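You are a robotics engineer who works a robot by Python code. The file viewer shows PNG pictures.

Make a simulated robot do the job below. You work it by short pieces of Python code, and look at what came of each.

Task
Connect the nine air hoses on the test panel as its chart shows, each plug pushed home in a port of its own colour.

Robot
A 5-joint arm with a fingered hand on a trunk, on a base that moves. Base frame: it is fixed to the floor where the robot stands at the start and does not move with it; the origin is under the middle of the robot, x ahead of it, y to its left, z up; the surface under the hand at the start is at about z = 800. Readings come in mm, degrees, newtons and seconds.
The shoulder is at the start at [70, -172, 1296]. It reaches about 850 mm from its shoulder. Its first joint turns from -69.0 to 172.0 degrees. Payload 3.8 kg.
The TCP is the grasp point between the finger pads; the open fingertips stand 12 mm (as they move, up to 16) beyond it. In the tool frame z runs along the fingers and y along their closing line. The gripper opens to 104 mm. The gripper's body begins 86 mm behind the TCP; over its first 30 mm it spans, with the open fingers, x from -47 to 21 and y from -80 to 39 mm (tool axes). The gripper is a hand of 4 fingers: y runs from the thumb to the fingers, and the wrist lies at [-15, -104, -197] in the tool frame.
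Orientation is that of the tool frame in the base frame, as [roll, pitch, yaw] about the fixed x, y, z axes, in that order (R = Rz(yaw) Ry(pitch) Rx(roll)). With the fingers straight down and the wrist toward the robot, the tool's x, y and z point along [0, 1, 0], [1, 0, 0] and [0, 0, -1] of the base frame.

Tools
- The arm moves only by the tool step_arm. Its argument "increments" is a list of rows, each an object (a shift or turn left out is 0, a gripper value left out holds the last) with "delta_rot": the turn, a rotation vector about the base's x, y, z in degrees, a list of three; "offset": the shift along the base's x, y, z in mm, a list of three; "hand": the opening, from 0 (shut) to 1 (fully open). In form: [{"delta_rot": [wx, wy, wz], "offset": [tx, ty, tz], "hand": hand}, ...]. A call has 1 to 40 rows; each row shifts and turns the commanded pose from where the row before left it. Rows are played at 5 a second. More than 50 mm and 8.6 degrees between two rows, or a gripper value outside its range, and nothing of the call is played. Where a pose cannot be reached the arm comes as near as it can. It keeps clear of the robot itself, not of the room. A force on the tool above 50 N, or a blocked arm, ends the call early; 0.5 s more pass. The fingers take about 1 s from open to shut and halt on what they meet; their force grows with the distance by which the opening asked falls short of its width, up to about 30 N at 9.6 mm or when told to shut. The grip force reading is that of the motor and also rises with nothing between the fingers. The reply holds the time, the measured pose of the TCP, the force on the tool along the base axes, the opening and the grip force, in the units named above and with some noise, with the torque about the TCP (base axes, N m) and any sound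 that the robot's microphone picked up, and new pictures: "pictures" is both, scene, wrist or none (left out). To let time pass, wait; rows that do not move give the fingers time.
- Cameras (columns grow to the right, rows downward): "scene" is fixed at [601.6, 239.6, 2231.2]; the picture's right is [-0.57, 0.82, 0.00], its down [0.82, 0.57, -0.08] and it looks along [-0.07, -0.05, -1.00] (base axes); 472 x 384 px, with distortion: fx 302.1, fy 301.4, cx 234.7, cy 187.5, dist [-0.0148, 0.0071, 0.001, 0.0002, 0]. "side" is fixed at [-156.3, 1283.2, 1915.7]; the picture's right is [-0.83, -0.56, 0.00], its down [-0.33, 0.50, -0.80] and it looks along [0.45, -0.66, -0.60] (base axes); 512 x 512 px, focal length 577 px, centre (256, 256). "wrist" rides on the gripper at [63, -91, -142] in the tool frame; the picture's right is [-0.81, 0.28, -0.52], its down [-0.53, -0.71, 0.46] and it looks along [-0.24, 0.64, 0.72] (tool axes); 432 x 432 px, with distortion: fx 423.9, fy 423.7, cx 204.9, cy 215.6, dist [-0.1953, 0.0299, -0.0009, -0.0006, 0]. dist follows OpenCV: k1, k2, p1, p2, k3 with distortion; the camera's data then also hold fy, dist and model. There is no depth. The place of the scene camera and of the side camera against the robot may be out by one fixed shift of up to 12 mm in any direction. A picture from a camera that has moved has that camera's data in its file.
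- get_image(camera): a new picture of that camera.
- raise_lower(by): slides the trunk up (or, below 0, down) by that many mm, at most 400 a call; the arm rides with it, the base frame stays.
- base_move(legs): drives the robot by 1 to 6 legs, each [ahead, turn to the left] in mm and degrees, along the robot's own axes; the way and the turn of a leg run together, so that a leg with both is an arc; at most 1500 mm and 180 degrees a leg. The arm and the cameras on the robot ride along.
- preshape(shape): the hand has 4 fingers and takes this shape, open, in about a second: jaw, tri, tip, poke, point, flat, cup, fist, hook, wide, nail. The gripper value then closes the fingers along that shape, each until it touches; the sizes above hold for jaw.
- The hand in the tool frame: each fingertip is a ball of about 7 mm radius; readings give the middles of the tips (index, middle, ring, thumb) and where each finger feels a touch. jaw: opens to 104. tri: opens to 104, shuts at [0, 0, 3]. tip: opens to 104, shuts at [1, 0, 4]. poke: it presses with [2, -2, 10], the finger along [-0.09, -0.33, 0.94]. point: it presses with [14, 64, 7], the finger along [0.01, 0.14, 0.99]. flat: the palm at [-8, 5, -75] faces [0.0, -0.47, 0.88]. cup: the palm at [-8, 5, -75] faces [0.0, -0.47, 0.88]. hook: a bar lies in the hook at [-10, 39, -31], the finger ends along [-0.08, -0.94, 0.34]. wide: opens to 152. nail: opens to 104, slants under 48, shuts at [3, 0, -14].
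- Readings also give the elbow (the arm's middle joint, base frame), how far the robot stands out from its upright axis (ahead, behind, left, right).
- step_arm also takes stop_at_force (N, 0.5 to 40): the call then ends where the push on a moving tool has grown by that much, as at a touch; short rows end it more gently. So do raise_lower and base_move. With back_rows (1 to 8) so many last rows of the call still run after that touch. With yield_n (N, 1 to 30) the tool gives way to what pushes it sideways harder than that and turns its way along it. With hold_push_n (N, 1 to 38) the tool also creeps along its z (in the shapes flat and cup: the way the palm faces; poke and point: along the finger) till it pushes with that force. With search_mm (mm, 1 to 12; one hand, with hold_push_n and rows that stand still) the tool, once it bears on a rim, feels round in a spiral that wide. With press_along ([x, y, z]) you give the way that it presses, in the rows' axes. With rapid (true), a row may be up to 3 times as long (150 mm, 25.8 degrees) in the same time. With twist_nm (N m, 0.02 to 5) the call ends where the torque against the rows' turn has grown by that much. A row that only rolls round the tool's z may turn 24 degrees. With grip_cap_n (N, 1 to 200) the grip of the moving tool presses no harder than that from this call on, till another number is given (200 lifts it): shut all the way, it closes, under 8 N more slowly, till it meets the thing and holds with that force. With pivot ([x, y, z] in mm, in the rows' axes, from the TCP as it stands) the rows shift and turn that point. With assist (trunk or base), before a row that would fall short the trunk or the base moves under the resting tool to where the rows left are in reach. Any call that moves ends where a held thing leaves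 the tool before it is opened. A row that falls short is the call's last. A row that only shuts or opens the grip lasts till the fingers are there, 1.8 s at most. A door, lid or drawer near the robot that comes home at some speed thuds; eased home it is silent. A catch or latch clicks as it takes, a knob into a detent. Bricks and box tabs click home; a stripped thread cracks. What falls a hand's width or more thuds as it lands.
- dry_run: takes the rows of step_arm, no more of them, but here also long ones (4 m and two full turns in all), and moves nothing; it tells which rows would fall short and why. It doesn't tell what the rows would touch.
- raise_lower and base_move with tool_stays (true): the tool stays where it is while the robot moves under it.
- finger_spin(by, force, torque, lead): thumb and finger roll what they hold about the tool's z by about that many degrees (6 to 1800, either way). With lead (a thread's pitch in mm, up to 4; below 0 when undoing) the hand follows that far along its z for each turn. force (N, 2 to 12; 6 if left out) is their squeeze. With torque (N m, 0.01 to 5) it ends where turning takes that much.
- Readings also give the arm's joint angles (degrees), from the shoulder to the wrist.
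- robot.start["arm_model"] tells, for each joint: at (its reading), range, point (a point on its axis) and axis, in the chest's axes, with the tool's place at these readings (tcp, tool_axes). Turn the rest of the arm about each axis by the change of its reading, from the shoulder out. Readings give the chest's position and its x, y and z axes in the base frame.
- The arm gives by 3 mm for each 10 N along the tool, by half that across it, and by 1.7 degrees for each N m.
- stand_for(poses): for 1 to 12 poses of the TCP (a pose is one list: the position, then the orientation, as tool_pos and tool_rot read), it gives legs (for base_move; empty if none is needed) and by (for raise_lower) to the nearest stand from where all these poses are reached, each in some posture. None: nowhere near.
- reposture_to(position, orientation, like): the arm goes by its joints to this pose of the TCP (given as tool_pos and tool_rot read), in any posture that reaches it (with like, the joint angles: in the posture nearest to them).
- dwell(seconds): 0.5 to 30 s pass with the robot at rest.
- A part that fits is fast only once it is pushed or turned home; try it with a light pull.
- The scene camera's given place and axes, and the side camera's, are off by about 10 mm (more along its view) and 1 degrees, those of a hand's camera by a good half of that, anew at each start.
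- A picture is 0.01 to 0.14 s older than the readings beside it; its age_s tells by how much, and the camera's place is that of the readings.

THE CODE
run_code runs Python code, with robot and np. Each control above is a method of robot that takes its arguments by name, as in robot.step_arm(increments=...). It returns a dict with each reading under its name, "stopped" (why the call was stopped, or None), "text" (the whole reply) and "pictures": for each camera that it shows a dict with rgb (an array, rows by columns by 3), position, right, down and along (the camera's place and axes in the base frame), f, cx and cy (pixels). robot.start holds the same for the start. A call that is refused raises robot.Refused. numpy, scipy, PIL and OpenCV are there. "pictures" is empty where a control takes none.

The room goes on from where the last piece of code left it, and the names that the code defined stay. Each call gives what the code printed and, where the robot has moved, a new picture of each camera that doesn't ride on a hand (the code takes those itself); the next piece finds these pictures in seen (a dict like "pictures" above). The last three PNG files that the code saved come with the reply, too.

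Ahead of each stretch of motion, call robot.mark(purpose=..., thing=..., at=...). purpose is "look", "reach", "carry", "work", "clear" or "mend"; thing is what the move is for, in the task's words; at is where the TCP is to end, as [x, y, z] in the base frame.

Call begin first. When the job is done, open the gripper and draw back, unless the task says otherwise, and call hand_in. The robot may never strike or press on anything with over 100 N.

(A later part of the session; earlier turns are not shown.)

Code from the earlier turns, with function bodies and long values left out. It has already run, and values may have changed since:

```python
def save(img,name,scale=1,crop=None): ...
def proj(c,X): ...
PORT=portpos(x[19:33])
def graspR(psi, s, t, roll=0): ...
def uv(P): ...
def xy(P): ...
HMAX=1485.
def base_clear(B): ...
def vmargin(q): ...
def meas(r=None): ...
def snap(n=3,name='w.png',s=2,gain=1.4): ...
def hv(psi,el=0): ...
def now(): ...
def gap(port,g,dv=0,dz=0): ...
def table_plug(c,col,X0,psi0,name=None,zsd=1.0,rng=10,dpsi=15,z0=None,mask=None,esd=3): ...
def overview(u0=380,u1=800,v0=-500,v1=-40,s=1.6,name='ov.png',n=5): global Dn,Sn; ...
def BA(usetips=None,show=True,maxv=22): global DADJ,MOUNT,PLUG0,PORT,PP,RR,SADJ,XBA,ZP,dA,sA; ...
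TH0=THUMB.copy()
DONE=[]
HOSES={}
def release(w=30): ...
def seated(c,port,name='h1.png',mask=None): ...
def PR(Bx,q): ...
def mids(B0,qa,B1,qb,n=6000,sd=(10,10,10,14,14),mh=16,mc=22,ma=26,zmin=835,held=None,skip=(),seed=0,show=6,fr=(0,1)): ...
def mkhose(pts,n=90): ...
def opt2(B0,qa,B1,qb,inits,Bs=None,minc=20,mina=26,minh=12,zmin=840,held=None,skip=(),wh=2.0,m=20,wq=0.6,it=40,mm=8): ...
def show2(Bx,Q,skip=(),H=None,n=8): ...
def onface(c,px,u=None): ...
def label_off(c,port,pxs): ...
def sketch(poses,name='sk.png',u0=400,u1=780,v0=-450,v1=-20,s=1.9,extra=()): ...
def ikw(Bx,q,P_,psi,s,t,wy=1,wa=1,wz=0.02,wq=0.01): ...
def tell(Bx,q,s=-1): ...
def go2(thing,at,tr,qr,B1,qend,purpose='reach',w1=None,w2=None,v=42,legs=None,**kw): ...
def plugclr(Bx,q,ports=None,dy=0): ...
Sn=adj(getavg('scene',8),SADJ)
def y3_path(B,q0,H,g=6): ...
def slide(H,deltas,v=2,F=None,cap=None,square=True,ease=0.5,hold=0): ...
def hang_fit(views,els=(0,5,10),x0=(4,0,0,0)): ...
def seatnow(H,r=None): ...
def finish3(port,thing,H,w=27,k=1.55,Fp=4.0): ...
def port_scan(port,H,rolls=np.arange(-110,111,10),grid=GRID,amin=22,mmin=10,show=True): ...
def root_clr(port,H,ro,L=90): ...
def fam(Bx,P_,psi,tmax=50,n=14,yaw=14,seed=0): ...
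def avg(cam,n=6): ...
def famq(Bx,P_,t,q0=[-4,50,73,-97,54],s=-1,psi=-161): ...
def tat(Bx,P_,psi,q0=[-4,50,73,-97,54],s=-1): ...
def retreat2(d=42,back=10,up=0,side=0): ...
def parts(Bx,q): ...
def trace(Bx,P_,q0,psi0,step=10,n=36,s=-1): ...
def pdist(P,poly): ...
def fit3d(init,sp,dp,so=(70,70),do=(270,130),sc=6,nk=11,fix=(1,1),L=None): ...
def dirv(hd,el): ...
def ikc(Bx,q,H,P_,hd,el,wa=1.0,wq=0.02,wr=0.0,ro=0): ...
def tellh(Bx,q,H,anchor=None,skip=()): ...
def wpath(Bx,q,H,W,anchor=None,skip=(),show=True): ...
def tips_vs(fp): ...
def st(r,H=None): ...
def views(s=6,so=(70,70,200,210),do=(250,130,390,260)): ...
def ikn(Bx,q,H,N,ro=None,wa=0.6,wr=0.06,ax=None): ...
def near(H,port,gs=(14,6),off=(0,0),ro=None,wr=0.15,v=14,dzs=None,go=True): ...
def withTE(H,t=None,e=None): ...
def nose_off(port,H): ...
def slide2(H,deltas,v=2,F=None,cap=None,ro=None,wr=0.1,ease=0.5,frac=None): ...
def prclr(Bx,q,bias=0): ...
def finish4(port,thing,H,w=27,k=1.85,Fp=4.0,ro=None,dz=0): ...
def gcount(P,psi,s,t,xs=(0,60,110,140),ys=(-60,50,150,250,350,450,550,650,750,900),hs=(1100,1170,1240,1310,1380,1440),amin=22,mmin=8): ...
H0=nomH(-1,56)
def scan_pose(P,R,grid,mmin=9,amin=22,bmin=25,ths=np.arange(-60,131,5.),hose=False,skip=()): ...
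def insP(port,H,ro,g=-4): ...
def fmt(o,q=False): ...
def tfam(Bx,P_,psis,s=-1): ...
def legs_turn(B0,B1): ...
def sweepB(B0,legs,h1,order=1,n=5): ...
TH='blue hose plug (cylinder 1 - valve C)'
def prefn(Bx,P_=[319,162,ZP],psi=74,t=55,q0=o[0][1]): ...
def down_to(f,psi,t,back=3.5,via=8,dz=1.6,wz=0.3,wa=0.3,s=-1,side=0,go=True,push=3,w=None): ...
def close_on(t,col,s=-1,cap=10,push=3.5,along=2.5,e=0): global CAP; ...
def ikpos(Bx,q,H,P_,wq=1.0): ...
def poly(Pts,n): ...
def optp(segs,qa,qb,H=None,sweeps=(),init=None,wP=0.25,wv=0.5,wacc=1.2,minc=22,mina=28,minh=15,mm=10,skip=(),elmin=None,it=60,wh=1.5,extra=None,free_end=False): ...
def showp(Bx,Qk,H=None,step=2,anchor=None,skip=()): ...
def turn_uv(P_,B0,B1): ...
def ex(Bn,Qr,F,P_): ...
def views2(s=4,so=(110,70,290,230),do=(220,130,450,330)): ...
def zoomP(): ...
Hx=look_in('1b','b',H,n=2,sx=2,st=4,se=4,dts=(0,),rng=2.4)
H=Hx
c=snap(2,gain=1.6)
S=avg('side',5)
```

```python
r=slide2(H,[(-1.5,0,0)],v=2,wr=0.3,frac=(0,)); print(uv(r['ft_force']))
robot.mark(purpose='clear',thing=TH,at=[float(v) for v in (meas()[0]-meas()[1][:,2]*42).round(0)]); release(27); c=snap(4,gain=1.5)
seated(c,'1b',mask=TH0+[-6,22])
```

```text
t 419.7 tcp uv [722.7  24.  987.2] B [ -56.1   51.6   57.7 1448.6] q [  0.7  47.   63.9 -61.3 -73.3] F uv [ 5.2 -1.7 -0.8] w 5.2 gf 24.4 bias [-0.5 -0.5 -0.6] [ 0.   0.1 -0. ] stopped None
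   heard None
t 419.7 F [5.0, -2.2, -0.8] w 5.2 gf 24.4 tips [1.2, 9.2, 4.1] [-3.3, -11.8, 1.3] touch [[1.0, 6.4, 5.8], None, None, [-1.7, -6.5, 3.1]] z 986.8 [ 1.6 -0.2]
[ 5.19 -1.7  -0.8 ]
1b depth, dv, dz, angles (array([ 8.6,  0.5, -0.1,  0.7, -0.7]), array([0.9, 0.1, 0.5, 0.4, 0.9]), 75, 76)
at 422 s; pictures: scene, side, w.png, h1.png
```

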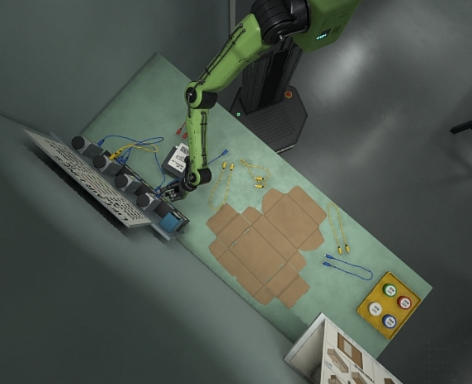

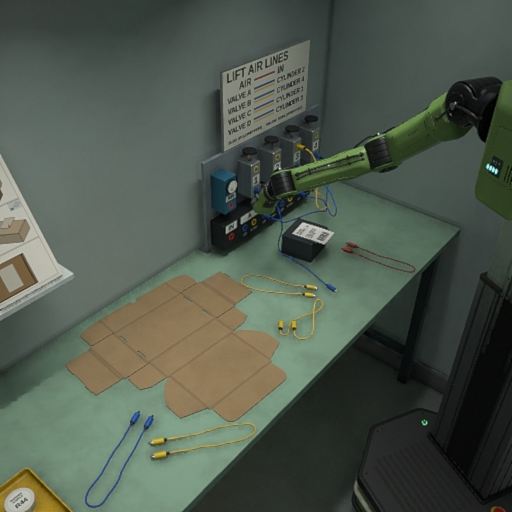

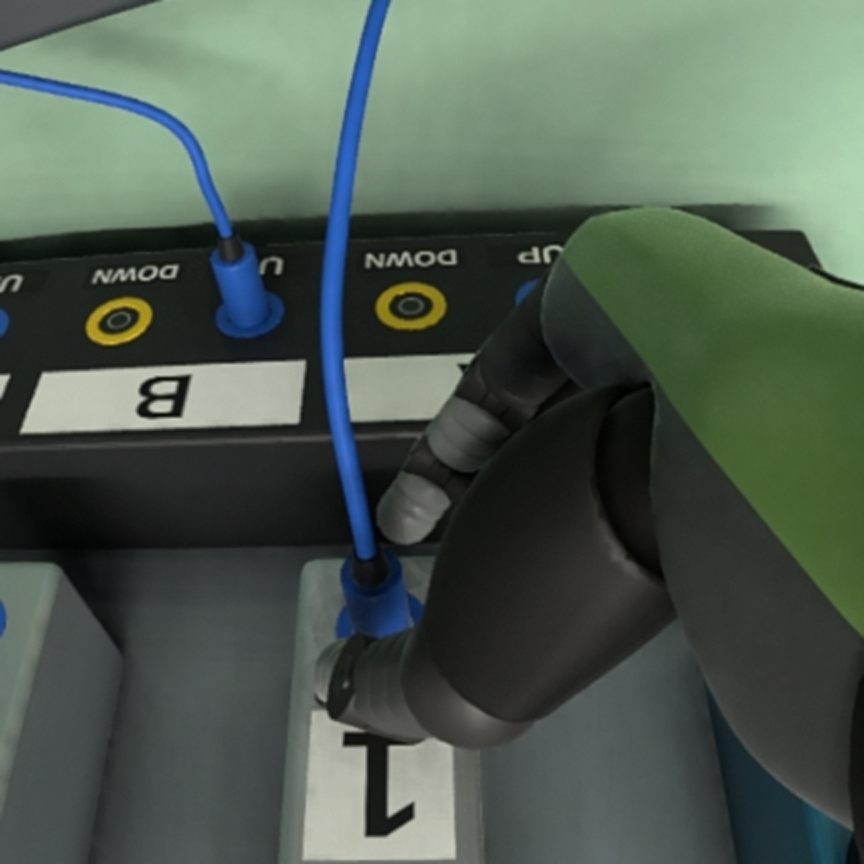

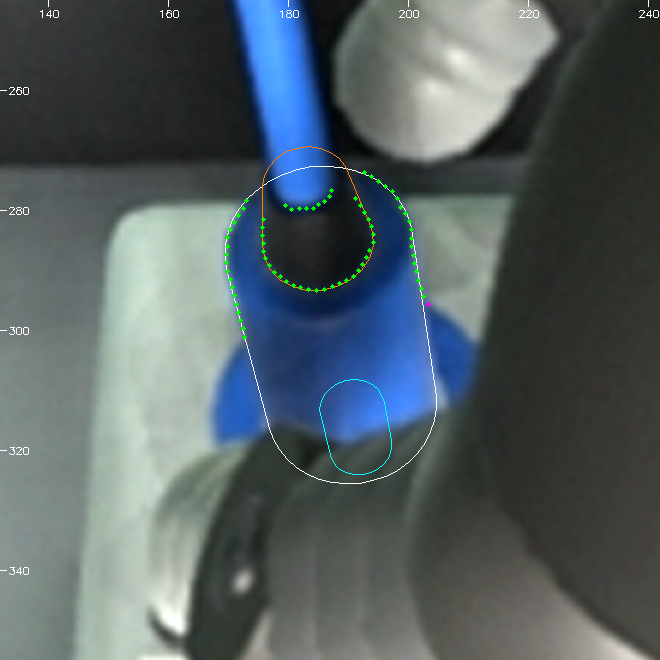

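```python
DONE.append('1b')
HOSES['b3']=mkhose([[717,21,987],[670,22,975],[635,27,920],[620,32,860],[600,38,822],[540,45,806],[470,62,804],[412,76,807]],110)
for x_ in (-100,-40,20,80):
  for y_ in (200,260,320,380):
    cb=[x for ro in (-8,-18) for x in scan_pose(*insP('Cb',H0,ro),[[x_,y_,h] for h in (1170,1240,1300,1360)])]
    if not cb: continue
    res=[]
    for t in (52,46,40,34,28):
        o=scan_pose(xy([397,79,ZP]),graspR(182,-1,t),[[x_,y_,h] for h in (1300,1360,1420,1490)],mmin=10)
        if o: res.append('t%d %s'%(t,fmt(o)))
    print((x_,y_),'Cb',fmt(cb),'|',' ; '.join(res[:2]))
```

```text
(-40, 200) Cb (39,1240 m30 b224) | t46 (41,1420 m11 b220) ; t28 (42,1490 m27 b217)
(20, 200) Cb (37,1300 m35 b169) (35,1300 m30 b173) (49,1360 m20 b143) | t40 (41,1490 m23 b160) ; t34 (40,1490 m19 b162)
(20, 260) Cb (35,1240 m34 b180) (31,1240 m29 b189) | t40 (39,1490 m24 b171) ; t34 (37,1490 m23 b175)
(80, 200) Cb (27,1300 m32 b133) (35,1360 m35 b113) (26,1300 m28 b135) (34,1360 m31 b117) | t46 (40,1490 m15 b104) ; t40 (39,1490 m14 b104)
(80, 260) Cb (31,1300 m33 b129) (28,1300 m28 b136) | t46 (37,1490 m19 b116) ; t40 (36,1490 m17 b118)
(80, 320) Cb (25,1240 m28 b149) | t46 (35,1490 m25 b127) ; t40 (33,1490 m22 b131)
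at 422 s; pictures: none, as the robot has not moved
```

```python
print(HMAX)
for th in (36,38,40,42):
    Bx=np.array([80,250,th,1480.]); print(th,' '.join('%d:%s'%(ps,'/'.join('%.0f'%t for t,_ in r_) or '-') for ps,r_ in zip((172,177,182,187,192,200,210,220),tfam(Bx,[397,79,ZP],(172,177,182,187,192,200,210,220)))))
B1=np.array([80,250,39,1480.])
for ps in (176,182,188): print(tell(B1,ikw(B1,np.array([-50,10,50,-90,100.]),[397,79,ZP],ps,-1,50,1,0.05,1)))
```

```text
1485.0
36 172:13 177:20 182:34/41 187:- 192:- 200:- 210:- 220:-
38 172:10 177:15 182:23/51 187:- 192:- 200:- 210:- 220:-
40 172:7 177:12 182:17 187:27/48 192:- 200:- 210:- 220:-
42 172:5 177:9 182:13 187:20/54 192:- 200:- 210:- 220:-
[397.  79. 807.] q [-22.  20.  81. -93. 131.] hd/t/roll [176.   11.9   0.1] {'table_hand': 25} [-1, 157, 9]
[397.  79. 807.] q [-19.  20.  78. -95. 121.] hd/t/roll [-178.    19.5    0.1] {'table_hand': 24} [-1, 151, 8]
[397.  79. 807.] q [  -7.   19.   59. -101.  101.] hd/t/roll [-172.3   39.5   -0.4] {'table_hand': 18, 'printer_hand': 50} [-1, 123, 6]
at 422 s; pictures: none, as the robot has not moved
```

```python
for th,h in ((38,1480),(39,1480),(40,1480),(38,1450),(36,1420)):
    Bx=np.array([80,250,th,float(h)])
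    for t in (50,55):
        q_=ikw(Bx,np.array([0,19,45,-100,95.]),[397,79,ZP],182,-1,t,1,1,0.02); print(th,h,tell(Bx,q_),'m %.0f'%vmargin(q_[None])[0],parts(Bx,q_)['cam'],parts(Bx,q_)['wrist'])
```

```text
38 1480 [397.  79. 807.] q [   7.   19.   35. -100.   95.] hd/t/roll [-177.   50.   -0.] {'table_hand': 14, 'printer_hand': 40} [-1, 98, 7] m 15 [533. 192. 853.] [523. 203. 948.]
38 1480 [397.  79. 807.] q [ 17.  20.  15. -92.  92.] hd/t/roll [-179.8   53.7   -0.9] {'table_hand': 12, 'printer_hand': 36, 'label_hand': 59} [-1, 90, 8] m 13 [541. 185. 844.] [538. 196. 940.]
39 1480 [397.  79. 807.] q [   5.   19.   37. -100.   94.] hd/t/roll [-175.3   50.    -0. ] {'table_hand': 14, 'printer_hand': 42} [-1, 98, 7] m 15 [530. 196. 853.] [520. 207. 948.]
39 1480 [397.  79. 807.] q [ 16.  20.  15. -92.  91.] hd/t/roll [-178.7   54.    -0.6] {'table_hand': 12, 'printer_hand': 37} [-1, 89, 8] m 13 [539. 188. 843.] [536. 199. 938.]
40 1480 [397.  79. 807.] q [   4.   19.   39. -100.   94.] hd/t/roll [-173.6   50.     0. ] {'table_hand': 14, 'printer_hand': 43} [-1, 98, 6] m 15 [526. 200. 853.] [516. 211. 948.]
40 1480 [397.  79. 807.] q [ 15.  20.  15. -92.  91.] hd/t/roll [-177.5   54.4   -0.4] {'table_hand': 12, 'printer_hand': 37} [-1, 87, 7] m 13 [537. 191. 841.] [535. 203. 937.]
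38 1450 [398.  79. 804.] q [   4.   20.   44. -108.   91.] hd/t/roll [-175.6   53.6    0.3] {'table_hand': 9, 'printer_hand': 39} [-4, 85, 7] m 7 [534. 195. 839.] [530. 208. 935.]
38 1450 [397.  79. 806.] q [   6.   20.   40. -108.   90.] hd/t/roll [-176.2   55.8    0.2] {'table_hand': 11, 'printer_hand': 38} [-2, 82, 7] m 7 [536. 194. 836.] [535. 208. 931.]
36 1420 [399.  79. 804.] q [  20.   21.   17. -108.   94.] hd/t/roll [172.6  60.6   7.2] {'table_hand': -10, 'table_arm': 50, 'printer_hand': 29, 'label_hand': 56} [-10, 52, 8] m 7 [559. 167. 810.] [570. 191. 902.]
36 1420 [398.  79. 805.] q [  19.   21.   17. -108.   90.] hd/t/roll [174.1  62.5   4.7] {'table_hand': -11, 'table_arm': 51, 'printer_hand': 29, 'label_hand': 57} [-11, 53, 8] m 7 [557. 170. 809.] [570. 191. 902.]
at 422 s; pictures: none, as the robot has not moved
```

```python
o=scan_pose(xy([397,79,ZP]),graspR(180,-1,55),[[x,y,h] for x in (20,50,80,110) for y in (220,250,280,310) for h in (1400,1420,1440,1460,1480)],mmin=9)
for x in o: print(x[0].round(0),x[1].round(0),'m %.0f'%x[2],'| Cb',fmt(scan_pose(*insP('Cb',H0,-15),[[x[0][0],x[0][1],h] for h in (1200,1240,1270,1300,1330)])))
```

```text
[  20.  280.   36. 1420.] [  16.   25.   28. -105.   85.] m 10 | Cb (35,1240 m31 b181)
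[  20.  310.   36. 1420.] [  16.   27.   24. -101.   83.] m 14 | Cb 
[  50.  250.   36. 1440.] [  13.   21.   31. -106.   89.] m 9 | Cb (29,1270 m30 b163) (34,1300 m31 b151)
[  50.  280.   36. 1440.] [  13.   23.   29. -103.   87.] m 12 | Cb (28,1240 m30 b170) (33,1270 m30 b157)
[  50.  310.   35. 1440.] [  13.   25.   25. -100.   85.] m 15 | Cb 
[  80.  220.   37. 1460.] [  12.   17.   31. -105.   94.] m 10 | Cb (27,1300 m29 b135) (31,1330 m30 b126)
[  80.  250.   36. 1460.] [  11.   19.   30. -103.   92.] m 12 | Cb (24,1270 m29 b145) (28,1300 m30 b135) (33,1330 m31 b123)
[  80.  280.   35. 1460.] [  11.   21.   28. -100.   89.] m 15 | Cb (26,1270 m29 b143) (31,1300 m30 b131)
[  80.  310.   35. 1460.] [ 11.  23.  24. -97.  87.] m 18 | Cb (25,1240 m29 b149) (31,1270 m30 b136)
[ 110.  220.   37. 1480.] [  10.   15.   28. -100.   96.] m 15 | Cb (23,1300 m29 b116) (27,1330 m29 b106)
[ 110.  250.   36. 1480.] [  9.  17.  28. -99.  94.] m 16 | Cb (24,1300 m29 b116) (28,1330 m29 b106)
[ 110.  280.   33. 1460.] [   4.   19.   41. -106.   91.] m 9 | Cb (26,1300 m29 b115) (31,1330 m30 b102)
[ 110.  280.   36. 1480.] [  9.  19.  25. -96.  91.] m 19 | Cb (26,1300 m29 b115) (31,1330 m30 b102)
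[ 110.  310.   32. 1460.] [   4.   21.   38. -103.   89.] m 12 | Cb (24,1270 m29 b122) (29,1300 m30 b108)
[ 110.  310.   35. 1480.] [ 10.  21.  20. -92.  89.] m 18 | Cb (24,1270 m29 b122) (29,1300 m30 b108)
at 422 s; pictures: none, as the robot has not moved
```

```python
B,q0,pin,R0,bias=now()
o=scan_pose(xy([397,79,ZP]),graspR(180,-1,55),[[95,262,1470]],mmin=9); B1=o[0][0]; print(fmt(o,True)); qg=o[0][1]
legs=legs_turn(np.r_[B[:3],B1[3]],B1); print(legs); Bs=sweepB(B,legs,B1[3],0,6); print(base_clear(Bs).min())
def prefn(Bx): return ikw(Bx,qg,np.array([397,79,ZP])-uv(hv(180))*14+[0,0,24],180,-1,55,0.3,0.1,0.3,0.1)
qp=prefn(B1); print(tell(B1,qp))
qr=retreat2(42,6,4); [print(tell(B,x),plugclr(B,x,['1b'])) for x in qr]
ms=mids(B,qr[-1],B1,qp,n=8000,sd=(14,10,14,14,14),mh=20,mc=30,zmin=860)
tr=opt2(B,qr[-1],B1,qp,[[m_] for m_ in ms[:3]],Bs=Bs,minc=30,minh=25,zmin=860,it=80); show2(B,tr['Q1']); show2(B1,tr['Q2'])
print([uv(PR(b,tr['Q1'][-1])[0]).round(0).tolist() for b in Bs[::2]])
```

```text
(36,1470 [10, 19, 29, -100, 92] m15 b103)
[[260.08897883614617, -6.913553759304407], [0.0, -14.915665197662285]]
71.64644385036024
[411.  80. 831.] q [  12.   21.   29. -106.   88.] hd/t/roll [179.6  58.6   0.3] {'table_hand': 33, 'printer_hand': 25, 'label_hand': 54} [23, 98, 16]
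[711.  29. 989.] q [ -1.  47.  68. -65. -72.] hd/t/roll [-12.6  61.5 -73.7] {'air_hand': 48, 'gauge_hand': 56, 'cyl1_hand': 48} [23, 133, 7] {'1b': 8.8, 'face': 24.7}
[697.  37. 992.] q [ -3.  47.  73. -68. -71.] hd/t/roll [-11.6  60.4 -73.6] {'air_hand': 56, 'gauge_hand': 59} [37, 147, 13] {'1b': 18.4, 'face': 38.9}
[685.  44. 996.] q [ -4.  46.  76. -71. -70.] hd/t/roll [-10.6  59.4 -73.5] {} [49, 159, 17] {'1b': 29.6, 'face': 51.1}
543 free
[   5.   25.   60. -102.    4.] [412.  41. 861.] [507.  90. 883.] 695
[   1.   27.   70. -101.   15.] [424.  45. 869.] [519.  90. 890.] 696
[   4.   32.   73. -101.  -10.] [501.  61. 924.] [596.  75. 945.] 698
[  2.  33.  74. -86. -38.] [554.  71. 916.] [649.  65. 937.] 699
[  11.   29.   59. -107.    2.] [464.  51. 911.] [558.  80. 933.] 700
[   7.   25.   62. -100.  -19.] [436.  57. 872.] [535.  96. 893.] 700
cost 2019 order 0 mid q [   9.   31.   61. -107.    7.] sweep hand 31 arm 40 hoses 28
hand [49. 76. 78. 68. 58. 47. 36. 31.] min 30 arm min 159 hoses [17. 21. 26. 37. 55. 72. 82. 85.] min 17 margin 8
    [[685, 44, 996], [657, 48, 985], [628, 49, 974], [598, 48, 964], [568, 47, 954], [537, 45, 943], [507, 43, 932], [477, 42, 918]]
hand [50. 37. 32. 34. 32. 30. 29. 23.] min 23 arm min 40 hoses [34. 34. 41. 51. 50. 37. 24. 16.] min 16 margin 8
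    [[567, 67, 940], [547, 72, 921], [525, 79, 903], [503, 87, 886], [480, 93, 870], [458, 95, 856], [435, 91, 843], [411, 80, 831]]
[[477.0, 42.0, 918.0], [511.0, 89.0, 918.0], [546.0, 135.0, 918.0], [583.0, 180.0, 918.0], [589.0, 133.0, 918.0], [567.0, 67.0, 918.0], [567.0, 67.0, 940.0]]
at 422 s; pictures: none, as the robot has not moved
```

```python
go2(TH,xy([397,79,ZP]),tr,qr,B1,prefn,w2=27,legs=legs)
c=snap(5,gain=1.8)
f=table_plug(c,'b',xy([394,80,ZP]),162,'h1.png',mask=TH0+[-6,22],esd=1,rng=10,dpsi=10)
overview(480,780,-350,100,2.0)
```

```text
path clr hand 6 arm 119 plugs/hoses 2 margin 8 [[725, 20, 987], [680, 45, 993], [619, 49, 971], [550, 45, 947], [477, 42, 918]]
landed [  96.2  265.5   35.9 1468.9] wanted [  95.   262.    35.9 1470. ]
  path clr hand 19 arm 44 plugs/hoses 20 margin 8 [[566, 71, 940], [529, 81, 906], [490, 93, 877], [450, 95, 851], [411, 80, 831]]
t 432.9 tcp uv [413.5  82.1 833.1] B [  95.9  265.8   35.9 1468.9] q [  11.1   20.8   30.4 -106.2   87.9] F uv [-0.2 -0.1 -0.4] w 27.7 gf 0.0 bias [-0.7  0.5 -0. ] [ 0.   0.1 -0. ] stopped None
on bench [395.59  81.86 807.14] [165.48   0.03] sd [2.23 1.12 0.66 0.76 0.3 ] 106 114 0.23
at 433 s; pictures: scene, side, w.png, h1.png, ov.png
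```

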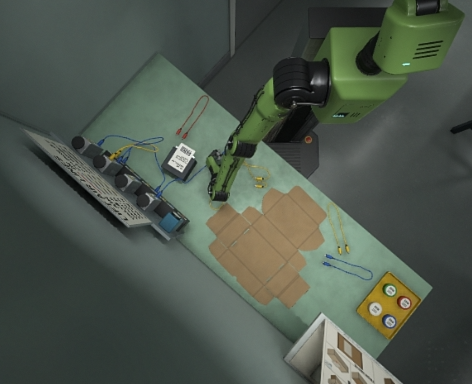

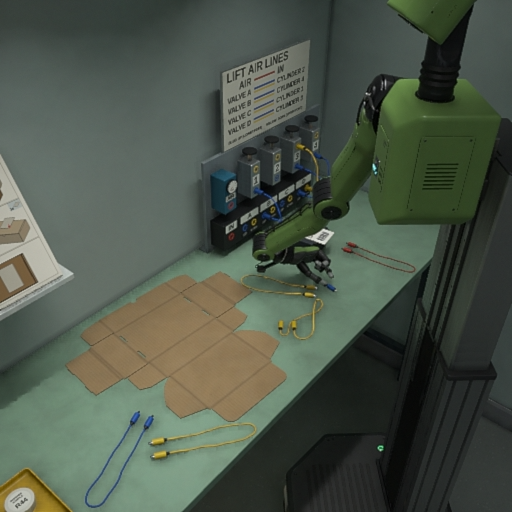

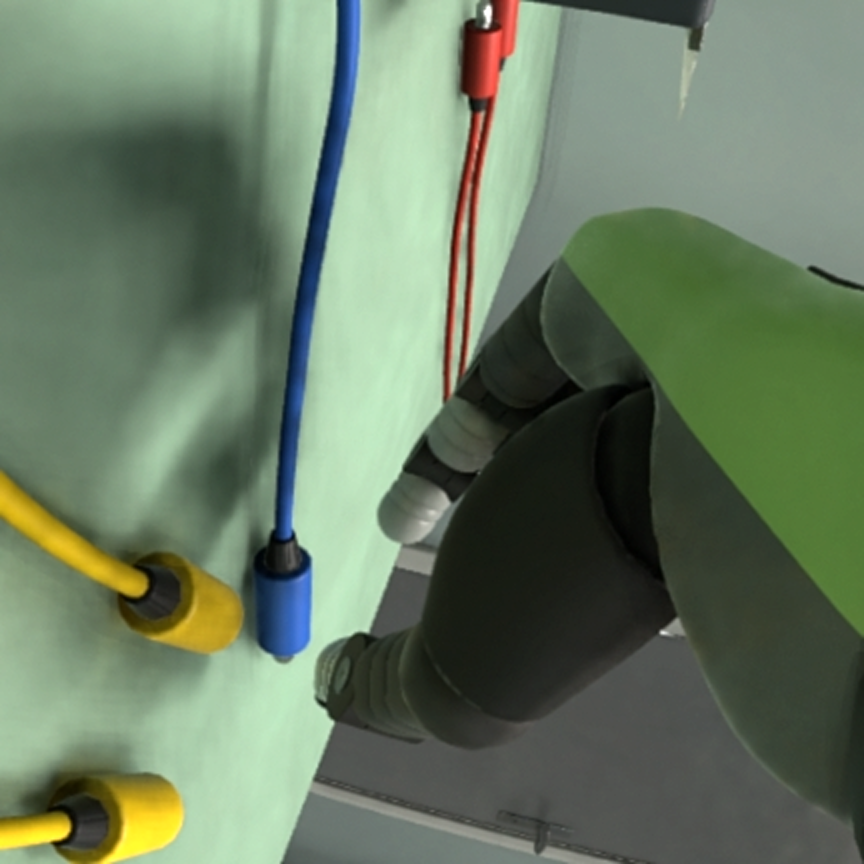

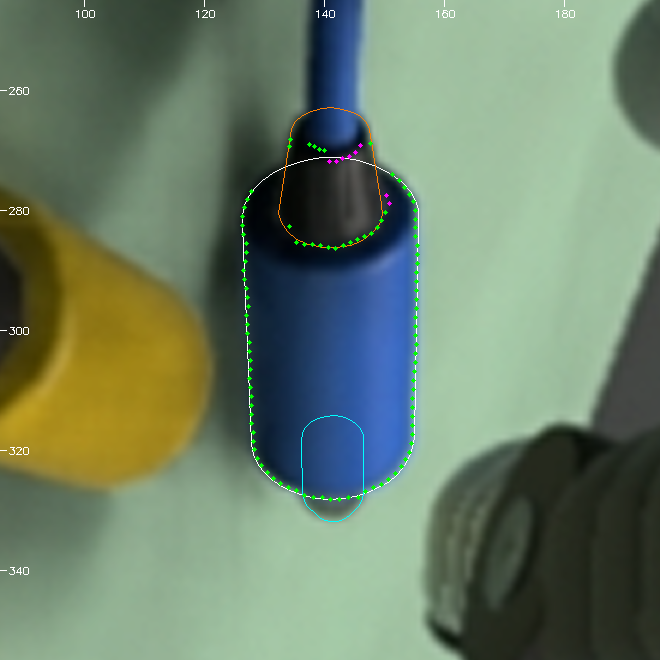

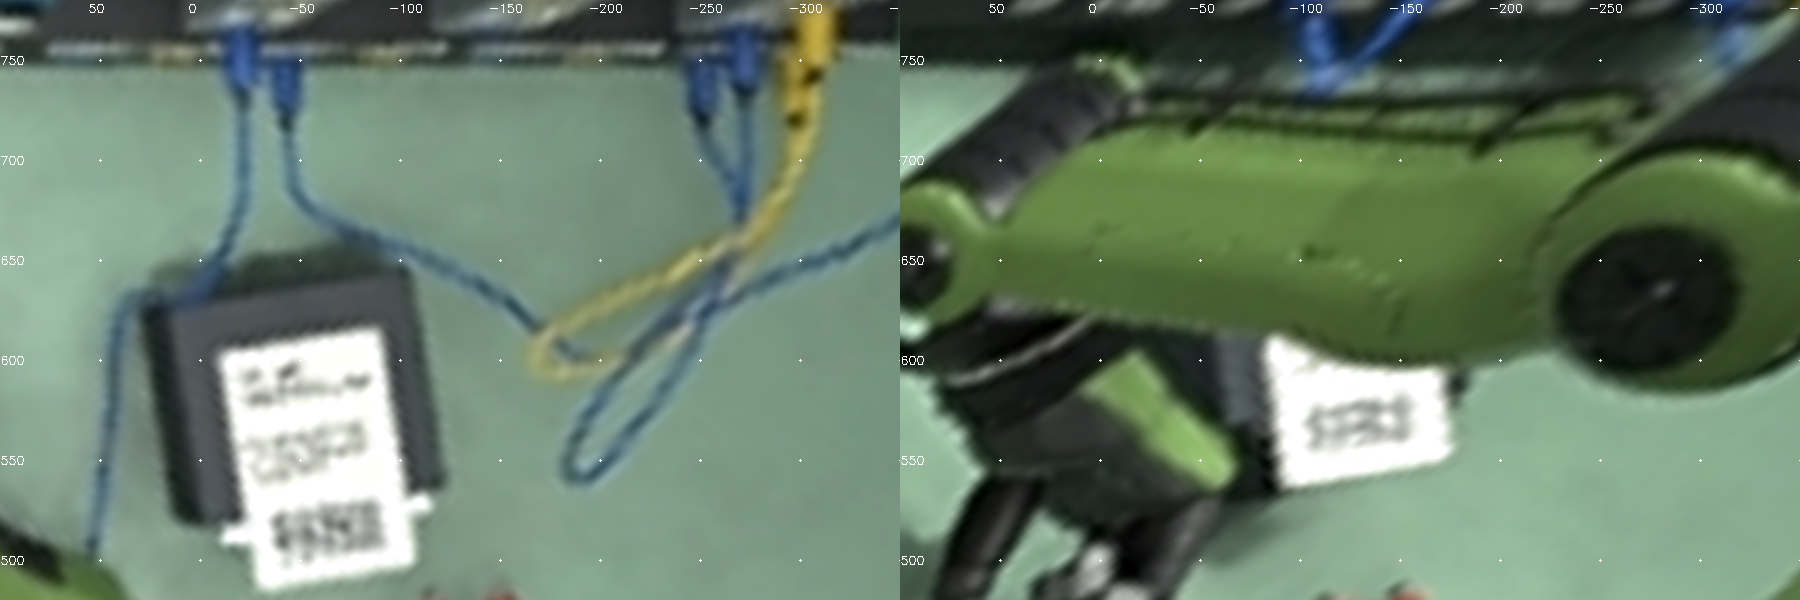

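```python
def ovpx(pts,u1,v1,s): 
    X=np.array([xy([u1-p[1]/s,v1-p[0]/s,ZP]) for p in pts]); return proj(Sn,X)
def fit3(init,ovp,dpx,u1,v1,s,do,sc,L=442,fix=(1,1)):
    sp=(ovpx(ovp,u1,v1,s)+0.5)*sc-0.5; return fit3d(init,sp,dpx,so=(0,0),do=do,sc=sc,L=L,fix=fix)
iy=mkhose([[717,-272,870],[660,-250,868],[610,-200,870],[595,-145,895],[620,-140,950],[650,-170,1010],[685,-195,1058],[717,-199,1063]],110)
hy=fit3(iy,[(790,190),(740,235),(660,275),(580,310),(535,350),(550,375),(610,365),(680,330),(740,265)],[(345,80),(375,110),(388,170),(387,240),(385,290),(398,313),(420,315),(432,300),(420,280),(375,243)],780,100,2,(220,130),4)
ib=mkhose([[717,-199,987],[660,-200,975],[600,-185,950],[545,-160,905],[580,-180,880],[630,-215,878],[680,-230,868],[717,-226,870]],110)
hb=fit3(ib,[(745,100),(742,200),(720,280),(650,345),(590,420),(570,470),(590,480),(650,410),(700,330),(735,240),(725,180),(705,125)],[(350,165),(390,190),(430,235),(455,280),(467,325),(458,345),(443,330),(428,300),(400,275),(345,260)],780,100,2,(220,130),4)
h2=fit3(HOSES['b2'],[(290,120),(300,200),(380,240),(480,290),(570,355),(620,355),(720,305),(810,260),(900,215)],[(425,120),(437,170),(435,230),(428,290),(425,320),(380,330),(310,358),(250,370),(205,350)],780,100,2,(220,130),4)
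HOSES['y1']=hy; HOSES['3b']=hb; HOSES['b2']=h2
Bc=np.array([96,265.5,29,1310.]); poses=[]
for ro in (-10,-30,-50):
    o=scan_pose(*insP('Cb',H0,ro),[[96,265.5,h] for h in (1270,1310,1350,1400)]); print(ro,fmt(o,True))
    if o: poses.append(o[0][:2]); print('  ',tellh(*o[0][:2],H0),parts(*o[0][:2]))
sketch(poses,u0=480,u1=780,v0=-340,v1=60)
```

```text
len 442 cost 31.6 [[717, -272, 870], [671, -262, 863], [636, -238, 869], [608, -207, 878], [594, -167, 889], [598, -132, 910], [623, -152, 929], [635, -171, 964], [648, -185, 1006], [671, -201, 1034], [717, -199, 1063]]
len 441 cost 14.7 [[717, -199, 987], [675, -206, 973], [637, -200, 965], [600, -190, 947], [566, -169, 936], [541, -156, 909], [557, -165, 876], [596, -189, 884], [630, -223, 875], [670, -240, 868], [717, -226, 870]]
len 443 cost 35.4 [[717, -309, 987], [675, -301, 967], [657, -277, 930], [638, -253, 902], [620, -221, 881], [601, -185, 871], [609, -147, 880], [636, -117, 865], [658, -74, 859], [673, -40, 864], [717, -26, 870]]
-10 (24,1270 [-35, 74, 59, 39, -7] m31 b132) (30,1310 [-34, 67, 47, 46, -11] m32 b117)
   [ 729. -126.  868.] hd -0 el 0 roll -10 q [-35.  74.  59.  39.  -7.] [-7, 126, -18] {'manifold_hand': 25, 'printer_hand': 17} {'x': array([-0.56, -0.14, -0.82]), 'y': array([ 0.  ,  0.99, -0.17]), 'z': array([ 0.83, -0.1 , -0.55]), 'cam': array([ 569., -211.,  913.]), 'wrist': array([ 567., -207., 1009.])}
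-30 (26,1310 [-42, 75, 68, 16, -19] m24 b125) (32,1350 [-40, 66, 57, 22, -23] m26 b111) (43,1400 [-34, 55, 31, 37, -28] m29 b87)
   [ 728. -127.  868.] hd -0 el 0 roll -30 q [-42.  75.  68.  16. -19.] [-7, 117, -6] {'manifold_hand': 25, 'printer_hand': 4} {'x': array([-0.56, -0.41, -0.72]), 'y': array([ 0.  ,  0.87, -0.5 ]), 'z': array([ 0.83, -0.28, -0.48]), 'cam': array([ 569., -191.,  939.]), 'wrist': array([ 567., -155., 1028.])}
-50 (33,1350 [-45, 69, 70, -4, -32] m21 b109) (39,1400 [-39, 58, 55, 4, -39] m27 b95)
   [ 728. -128.  868.] hd -0 el -0 roll -50 q [-45.  69.  70.  -4. -32.] [-9, 103, -2] {'manifold_hand': 26, 'printer_hand': -9} {'x': array([-0.56, -0.64, -0.53]), 'y': array([-0.  ,  0.64, -0.77]), 'z': array([ 0.83, -0.43, -0.36]), 'cam': array([ 569., -164.,  957.]), 'wrist': array([ 567.,  -99., 1029.])}
at 433 s; pictures: none, as the robot has not moved
```

View /workdir/runs/start0/sk.png

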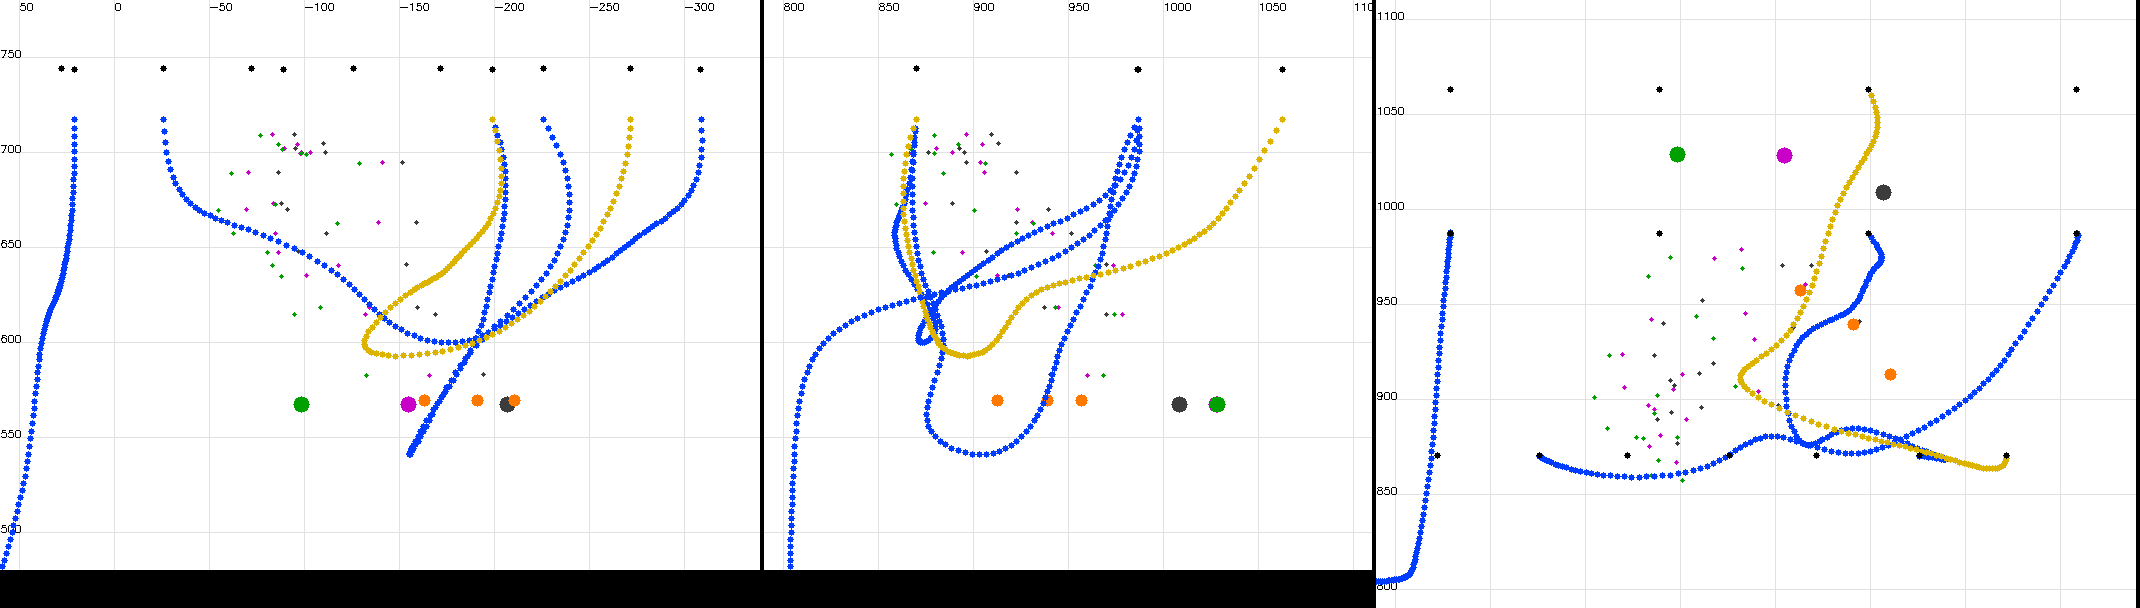

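```python
down_to(f,179,55,back=4,wz=0.05,wa=0.5)
c=snap(5,gain=1.6); f2=table_plug(c,'b',f['X'],165,'h1.png',mask=TH0+[-6,22],esd=1,rng=5,dpsi=0); tips_vs(f2)
```

```text
via [401.  81. 816.] q [   7.   20.   36. -105.   90.] hd/t/roll [-178.7   55.5    0.1] {'table_hand': 21, 'printer_hand': 34} [8, 93, 6]
end [400.  81. 808.] q [   9.   19.   31. -102.   91.] hd/t/roll [-179.5   55.     0. ] {'table_hand': 13, 'printer_hand': 35} [0, 86, 4]
None [-0.1, 0.6, 0.4] None z 808.0
t 435.3 F [-0.7, -0.3, 1.3] w 29.8 gf 1.0 tips [0.7, 21.0, 3.8] [-1.7, -22.1, 2.9] touch [[1.8, 23.5, 12.6], None, None, [3.3, -25.6, 12.9]] z 806.3 None
t 436.2 F [0.9, -0.9, 2.2] w 23.4 gf 2.3 tips [1.3, 15.2, 3.9] [-0.5, -14.6, 2.6] touch [[3.6, 16.2, 11.5], None, None, [3.9, -17.8, 10.6]] z 806.8 None
index/thumb along [-6.9  0.8] across [ 15.2 -13.6] z [805.9 808.1]
on bench [398.88  83.68 807.74] [162.85   0.59] sd [1.93 1.23 0.53 1.34 0.39] 83 88 0.41
index/thumb along [-4.7  4.3] across [ 17.3 -11.1] z [805.9 808.1]
at 436 s; pictures: scene, side, w.png, h1.png
```

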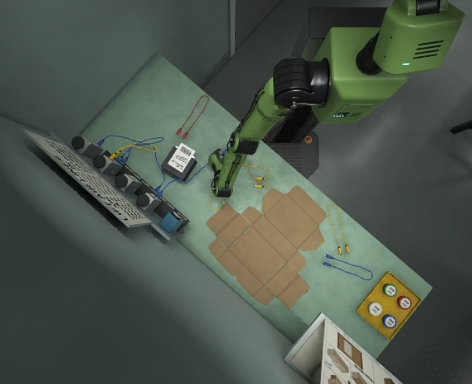

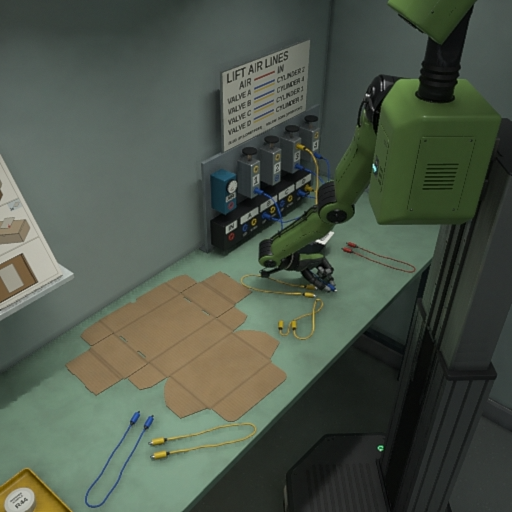

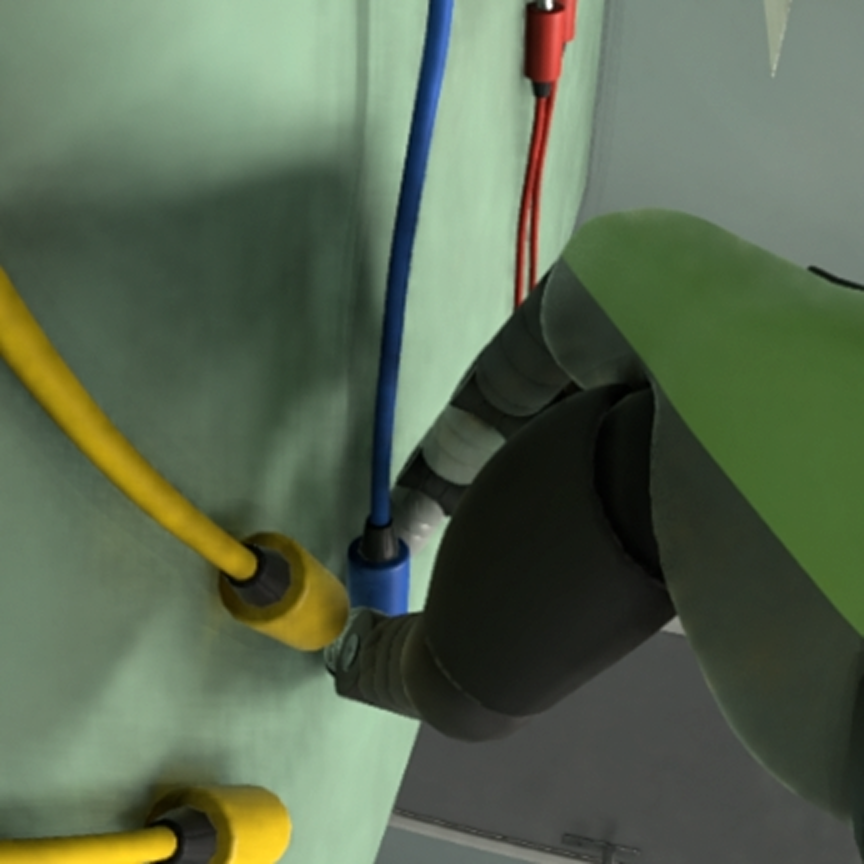

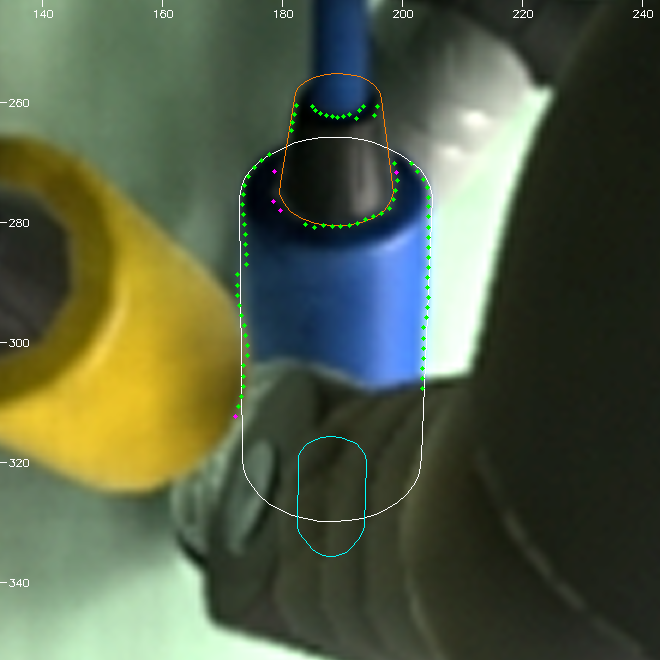

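```python
H=close_on(55,'b',along=2,e=-5)
```

```text
t 437.7 F [0.3, -0.6, 5.3] w 15.9 gf 9.9 tips [1.4, 11.5, 2.6] [0.1, -13.1, 1.5] touch [[2.0, 11.5, 7.5], None, None, [-0.1, -6.8, 2.8]] z 806.8 [1.9 0.2]
in hand [-1.1   1.33  7.67 57.55 -9.07] sd [0.44 0.55 0.98 0.66 1.25] 58 63 0.42
rings {}
plug centre from the tips middle: along 5.3, outward 1.4; tips apart 24.7 w 15.9 gf 9.9 [[2.0, 11.5, 7.5], None, None, [-0.1, -6.8, 2.8]]
   e from the tips -0.5
at 438 s; pictures: scene, side, w.png, h1.png
```

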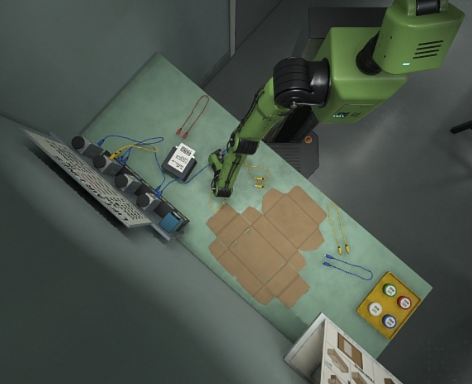

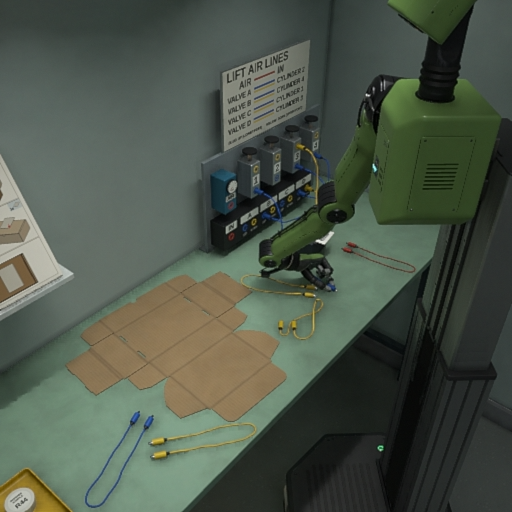

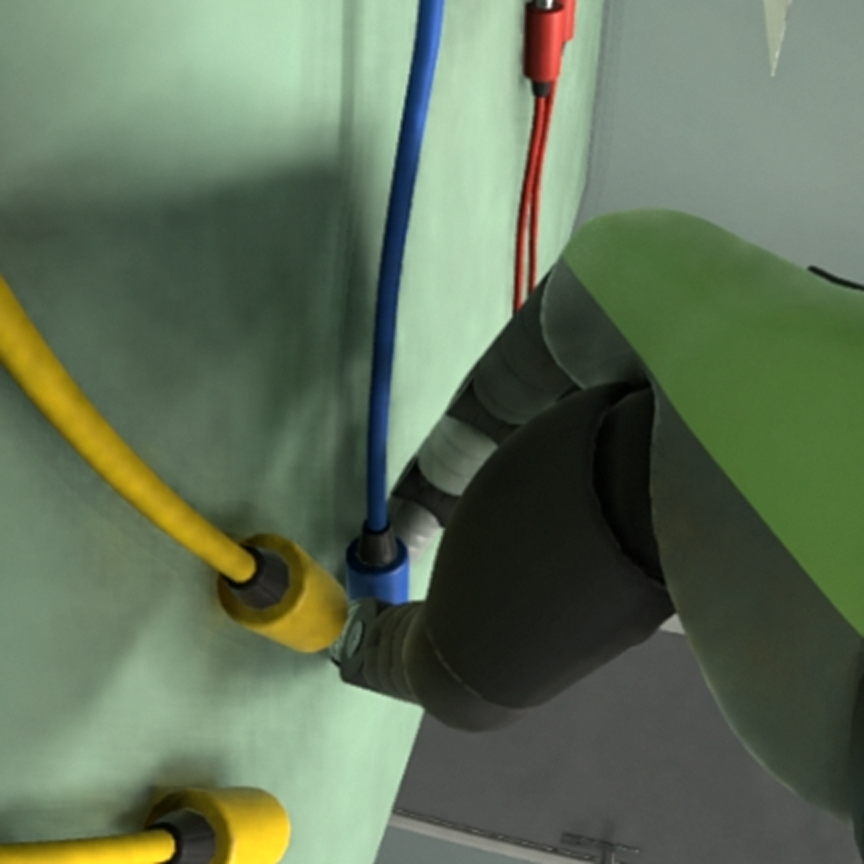

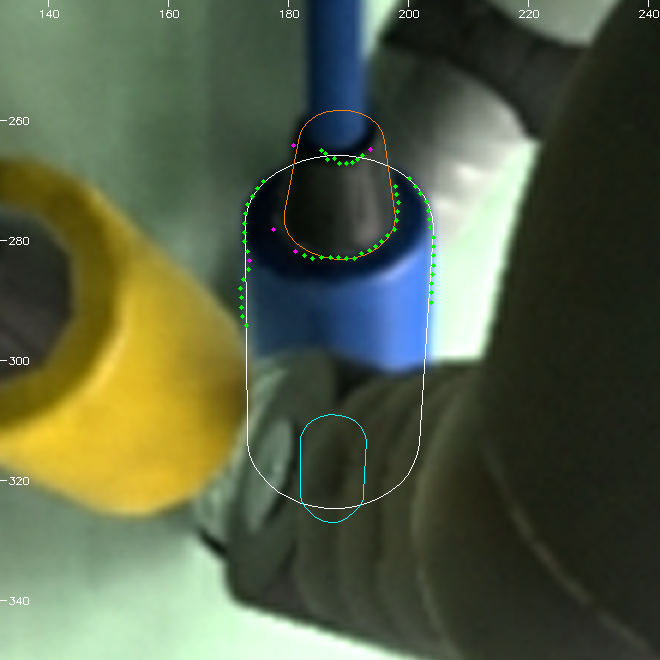

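```python
B,q0,pin,R0,bias=now(); Hp=withTE(H,59,-7); Hp['X']=np.array([-1,-0.7,7.2])
for ro in (-15,-22,-30): print(ro,fmt(scan_pose(*insP('Cb',Hp,ro),[[B[0],B[1],h] for h in (1270,1300,1330,1360)]),True))
```

```text
-15 (26,1270 [-38, 75, 54, 45, -14] m28 b127) (31,1300 [-37, 69, 44, 51, -17] m29 b114)
-22 (28,1300 [-41, 73, 55, 39, -19] m25 b120) (34,1330 [-39, 66, 44, 45, -22] m27 b106)
-30 (27,1300 [-44, 77, 63, 27, -21] m22 b124) (32,1330 [-43, 70, 55, 31, -24] m23 b111) (38,1360 [-41, 63, 42, 38, -27] m25 b97)
at 438 s; pictures: none, as the robot has not moved
```

```python
B1=np.r_[B[:3],1340.]
qi=ikn(B1,np.array([-40,64,45,42,-23.]),Hp,gap('Cb',22,0,4),-20,wr=0.3); print(tellh(B1,qi,Hp))
for g in (6,-9): print(tellh(B1,ikn(B1,qi,Hp,gap('Cb',g),-22,wr=0.1),Hp))
P0=uv(pin); Pm=np.array([600,-60,1105]); sw=np.linspace(B,B1,5)
segs=[(B,poly([P0,P0+[6,3,35],[455,105,950],[530,70,1075],Pm],18)),(B1,poly([Pm-[0,0,B[3]-B1[3]],[650,-112,935],[682,-125,892],[699,-126,874]],9))]
Qs=optp(segs,q0,qi,Hp,[sw],elmin=-12,wv=0.8,wP=0.25,skip=('b3','y1','b2','3b'),minc=20)
showp(B,Qs[0],Hp,anchor=[660,21,975],skip=('b3',)); showp(B1,Qs[1],Hp,1,anchor=[660,21,975],skip=('b3',))
```

```text
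[ 700. -127.  874.] hd 2 el -0 roll -14 q [-36.  62.  32.  61. -22.] [9, 143, -10] {'printer_hand': 9}
[ 715. -126.  870.] hd 0 el -0 roll -17 q [-37.  62.  36.  54. -22.] [6, 132, -7] {'printer_hand': 8}
[ 730. -126.  870.] hd -0 el 0 roll -23 q [-39.  65.  42.  45. -23.] [-9, 117, -14] {'manifold_hand': 29, 'printer_hand': 12}
cost 8632
   [395.  82. 806.] hd 179 el -4 roll 0 q [   9.   19.   31. -101.   91.] [-1, 85, 85] {'table_hand': 12} L 299 bend 32 az -60
   [414.  84. 845.] hd -141 el -5 roll -29 q [ -14.   23.   80. -101.   52.] [28, 171, 85] {} L 272 bend 59 az -57
   [442.  84. 890.] hd -87 el -22 roll -30 q [-36.  31. 111. -75.  18.] [75, 234, 85] {} L 247 bend 104 az -64
   [480. 113. 915.] hd -27 el -26 roll -17 q [-53.  46. 113. -29.  -7.] [79, 231, 85] {} L 229 bend 142 az -121
   [513. 144. 948.] hd 17 el -17 roll 2 q [-57.  57.  96.  25. -21.] [111, 183, 85] {} L 206 bend 125 az -163
   [ 525.  112. 1018.] hd 39 el -5 roll 13 q [-56.  65.  76.  68. -26.] [131, 191, 85] {} L 177 bend 115 az 179
   [ 541.   65. 1073.] hd 48 el 0 roll 15 q [-56.  70.  62.  90. -27.] [171, 154, 85] {} L 169 bend 115 az 157
   [ 564.   18. 1095.] hd 50 el -1 roll 12 q [-56.  73.  51.  99. -27.] [158, 136, 85] {} L 166 bend 123 az 136
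   [ 589.  -32. 1101.] hd 46 el -4 roll 6 q [-56.  74.  42. 100. -27.] [136, 142, 85] {} L 170 bend 135 az 109
   [ 601.  -59. 1103.] hd 43 el -6 roll 2 q [-56.  74.  37. 100. -27.] [124, 151, 85] {} L 179 bend 139 az 90
   [601. -59. 974.] hd 43 el -6 roll 2 q [-56.  74.  37. 100. -27.] [90, 114, 54] {} L 123 bend 170 az -70
   [613. -74. 966.] hd 38 el -7 roll -1 q [-55.  73.  35.  96. -26.] [82, 119, 41] {} L 128 bend 157 az -35
   [626. -88. 957.] hd 34 el -7 roll -4 q [-53.  72.  34.  92. -26.] [73, 123, 29] {} L 135 bend 145 az -32
   [ 638. -101.  947.] hd 29 el -6 roll -7 q [-51.  71.  33.  88. -25.] [61, 127, 18] {} L 142 bend 134 az -33
   [ 650. -111.  935.] hd 24 el -5 roll -10 q [-49.  69.  32.  84. -25.] [49, 133, 7] {} L 150 bend 124 az -35
   [ 661. -118.  920.] hd 19 el -4 roll -11 q [-46.  68.  32.  78. -24.] [37, 139, -1] {} L 158 bend 114 az -38
   [ 672. -123.  904.] hd 14 el -3 roll -13 q [-43.  65.  32.  73. -23.] [30, 143, -9] {} L 165 bend 105 az -41
   [ 685. -125.  889.] hd 8 el -2 roll -13 q [-40.  63.  32.  67. -23.] [19, 145, -15] {'printer_hand': 19} L 173 bend 96 az -44
   [ 700. -127.  874.] hd 2 el -0 roll -14 q [-36.  62.  32.  61. -22.] [9, 143, -10] {'printer_hand': 9} L 181 bend 87 az -48
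at 438 s; pictures: none, as the robot has not moved
```

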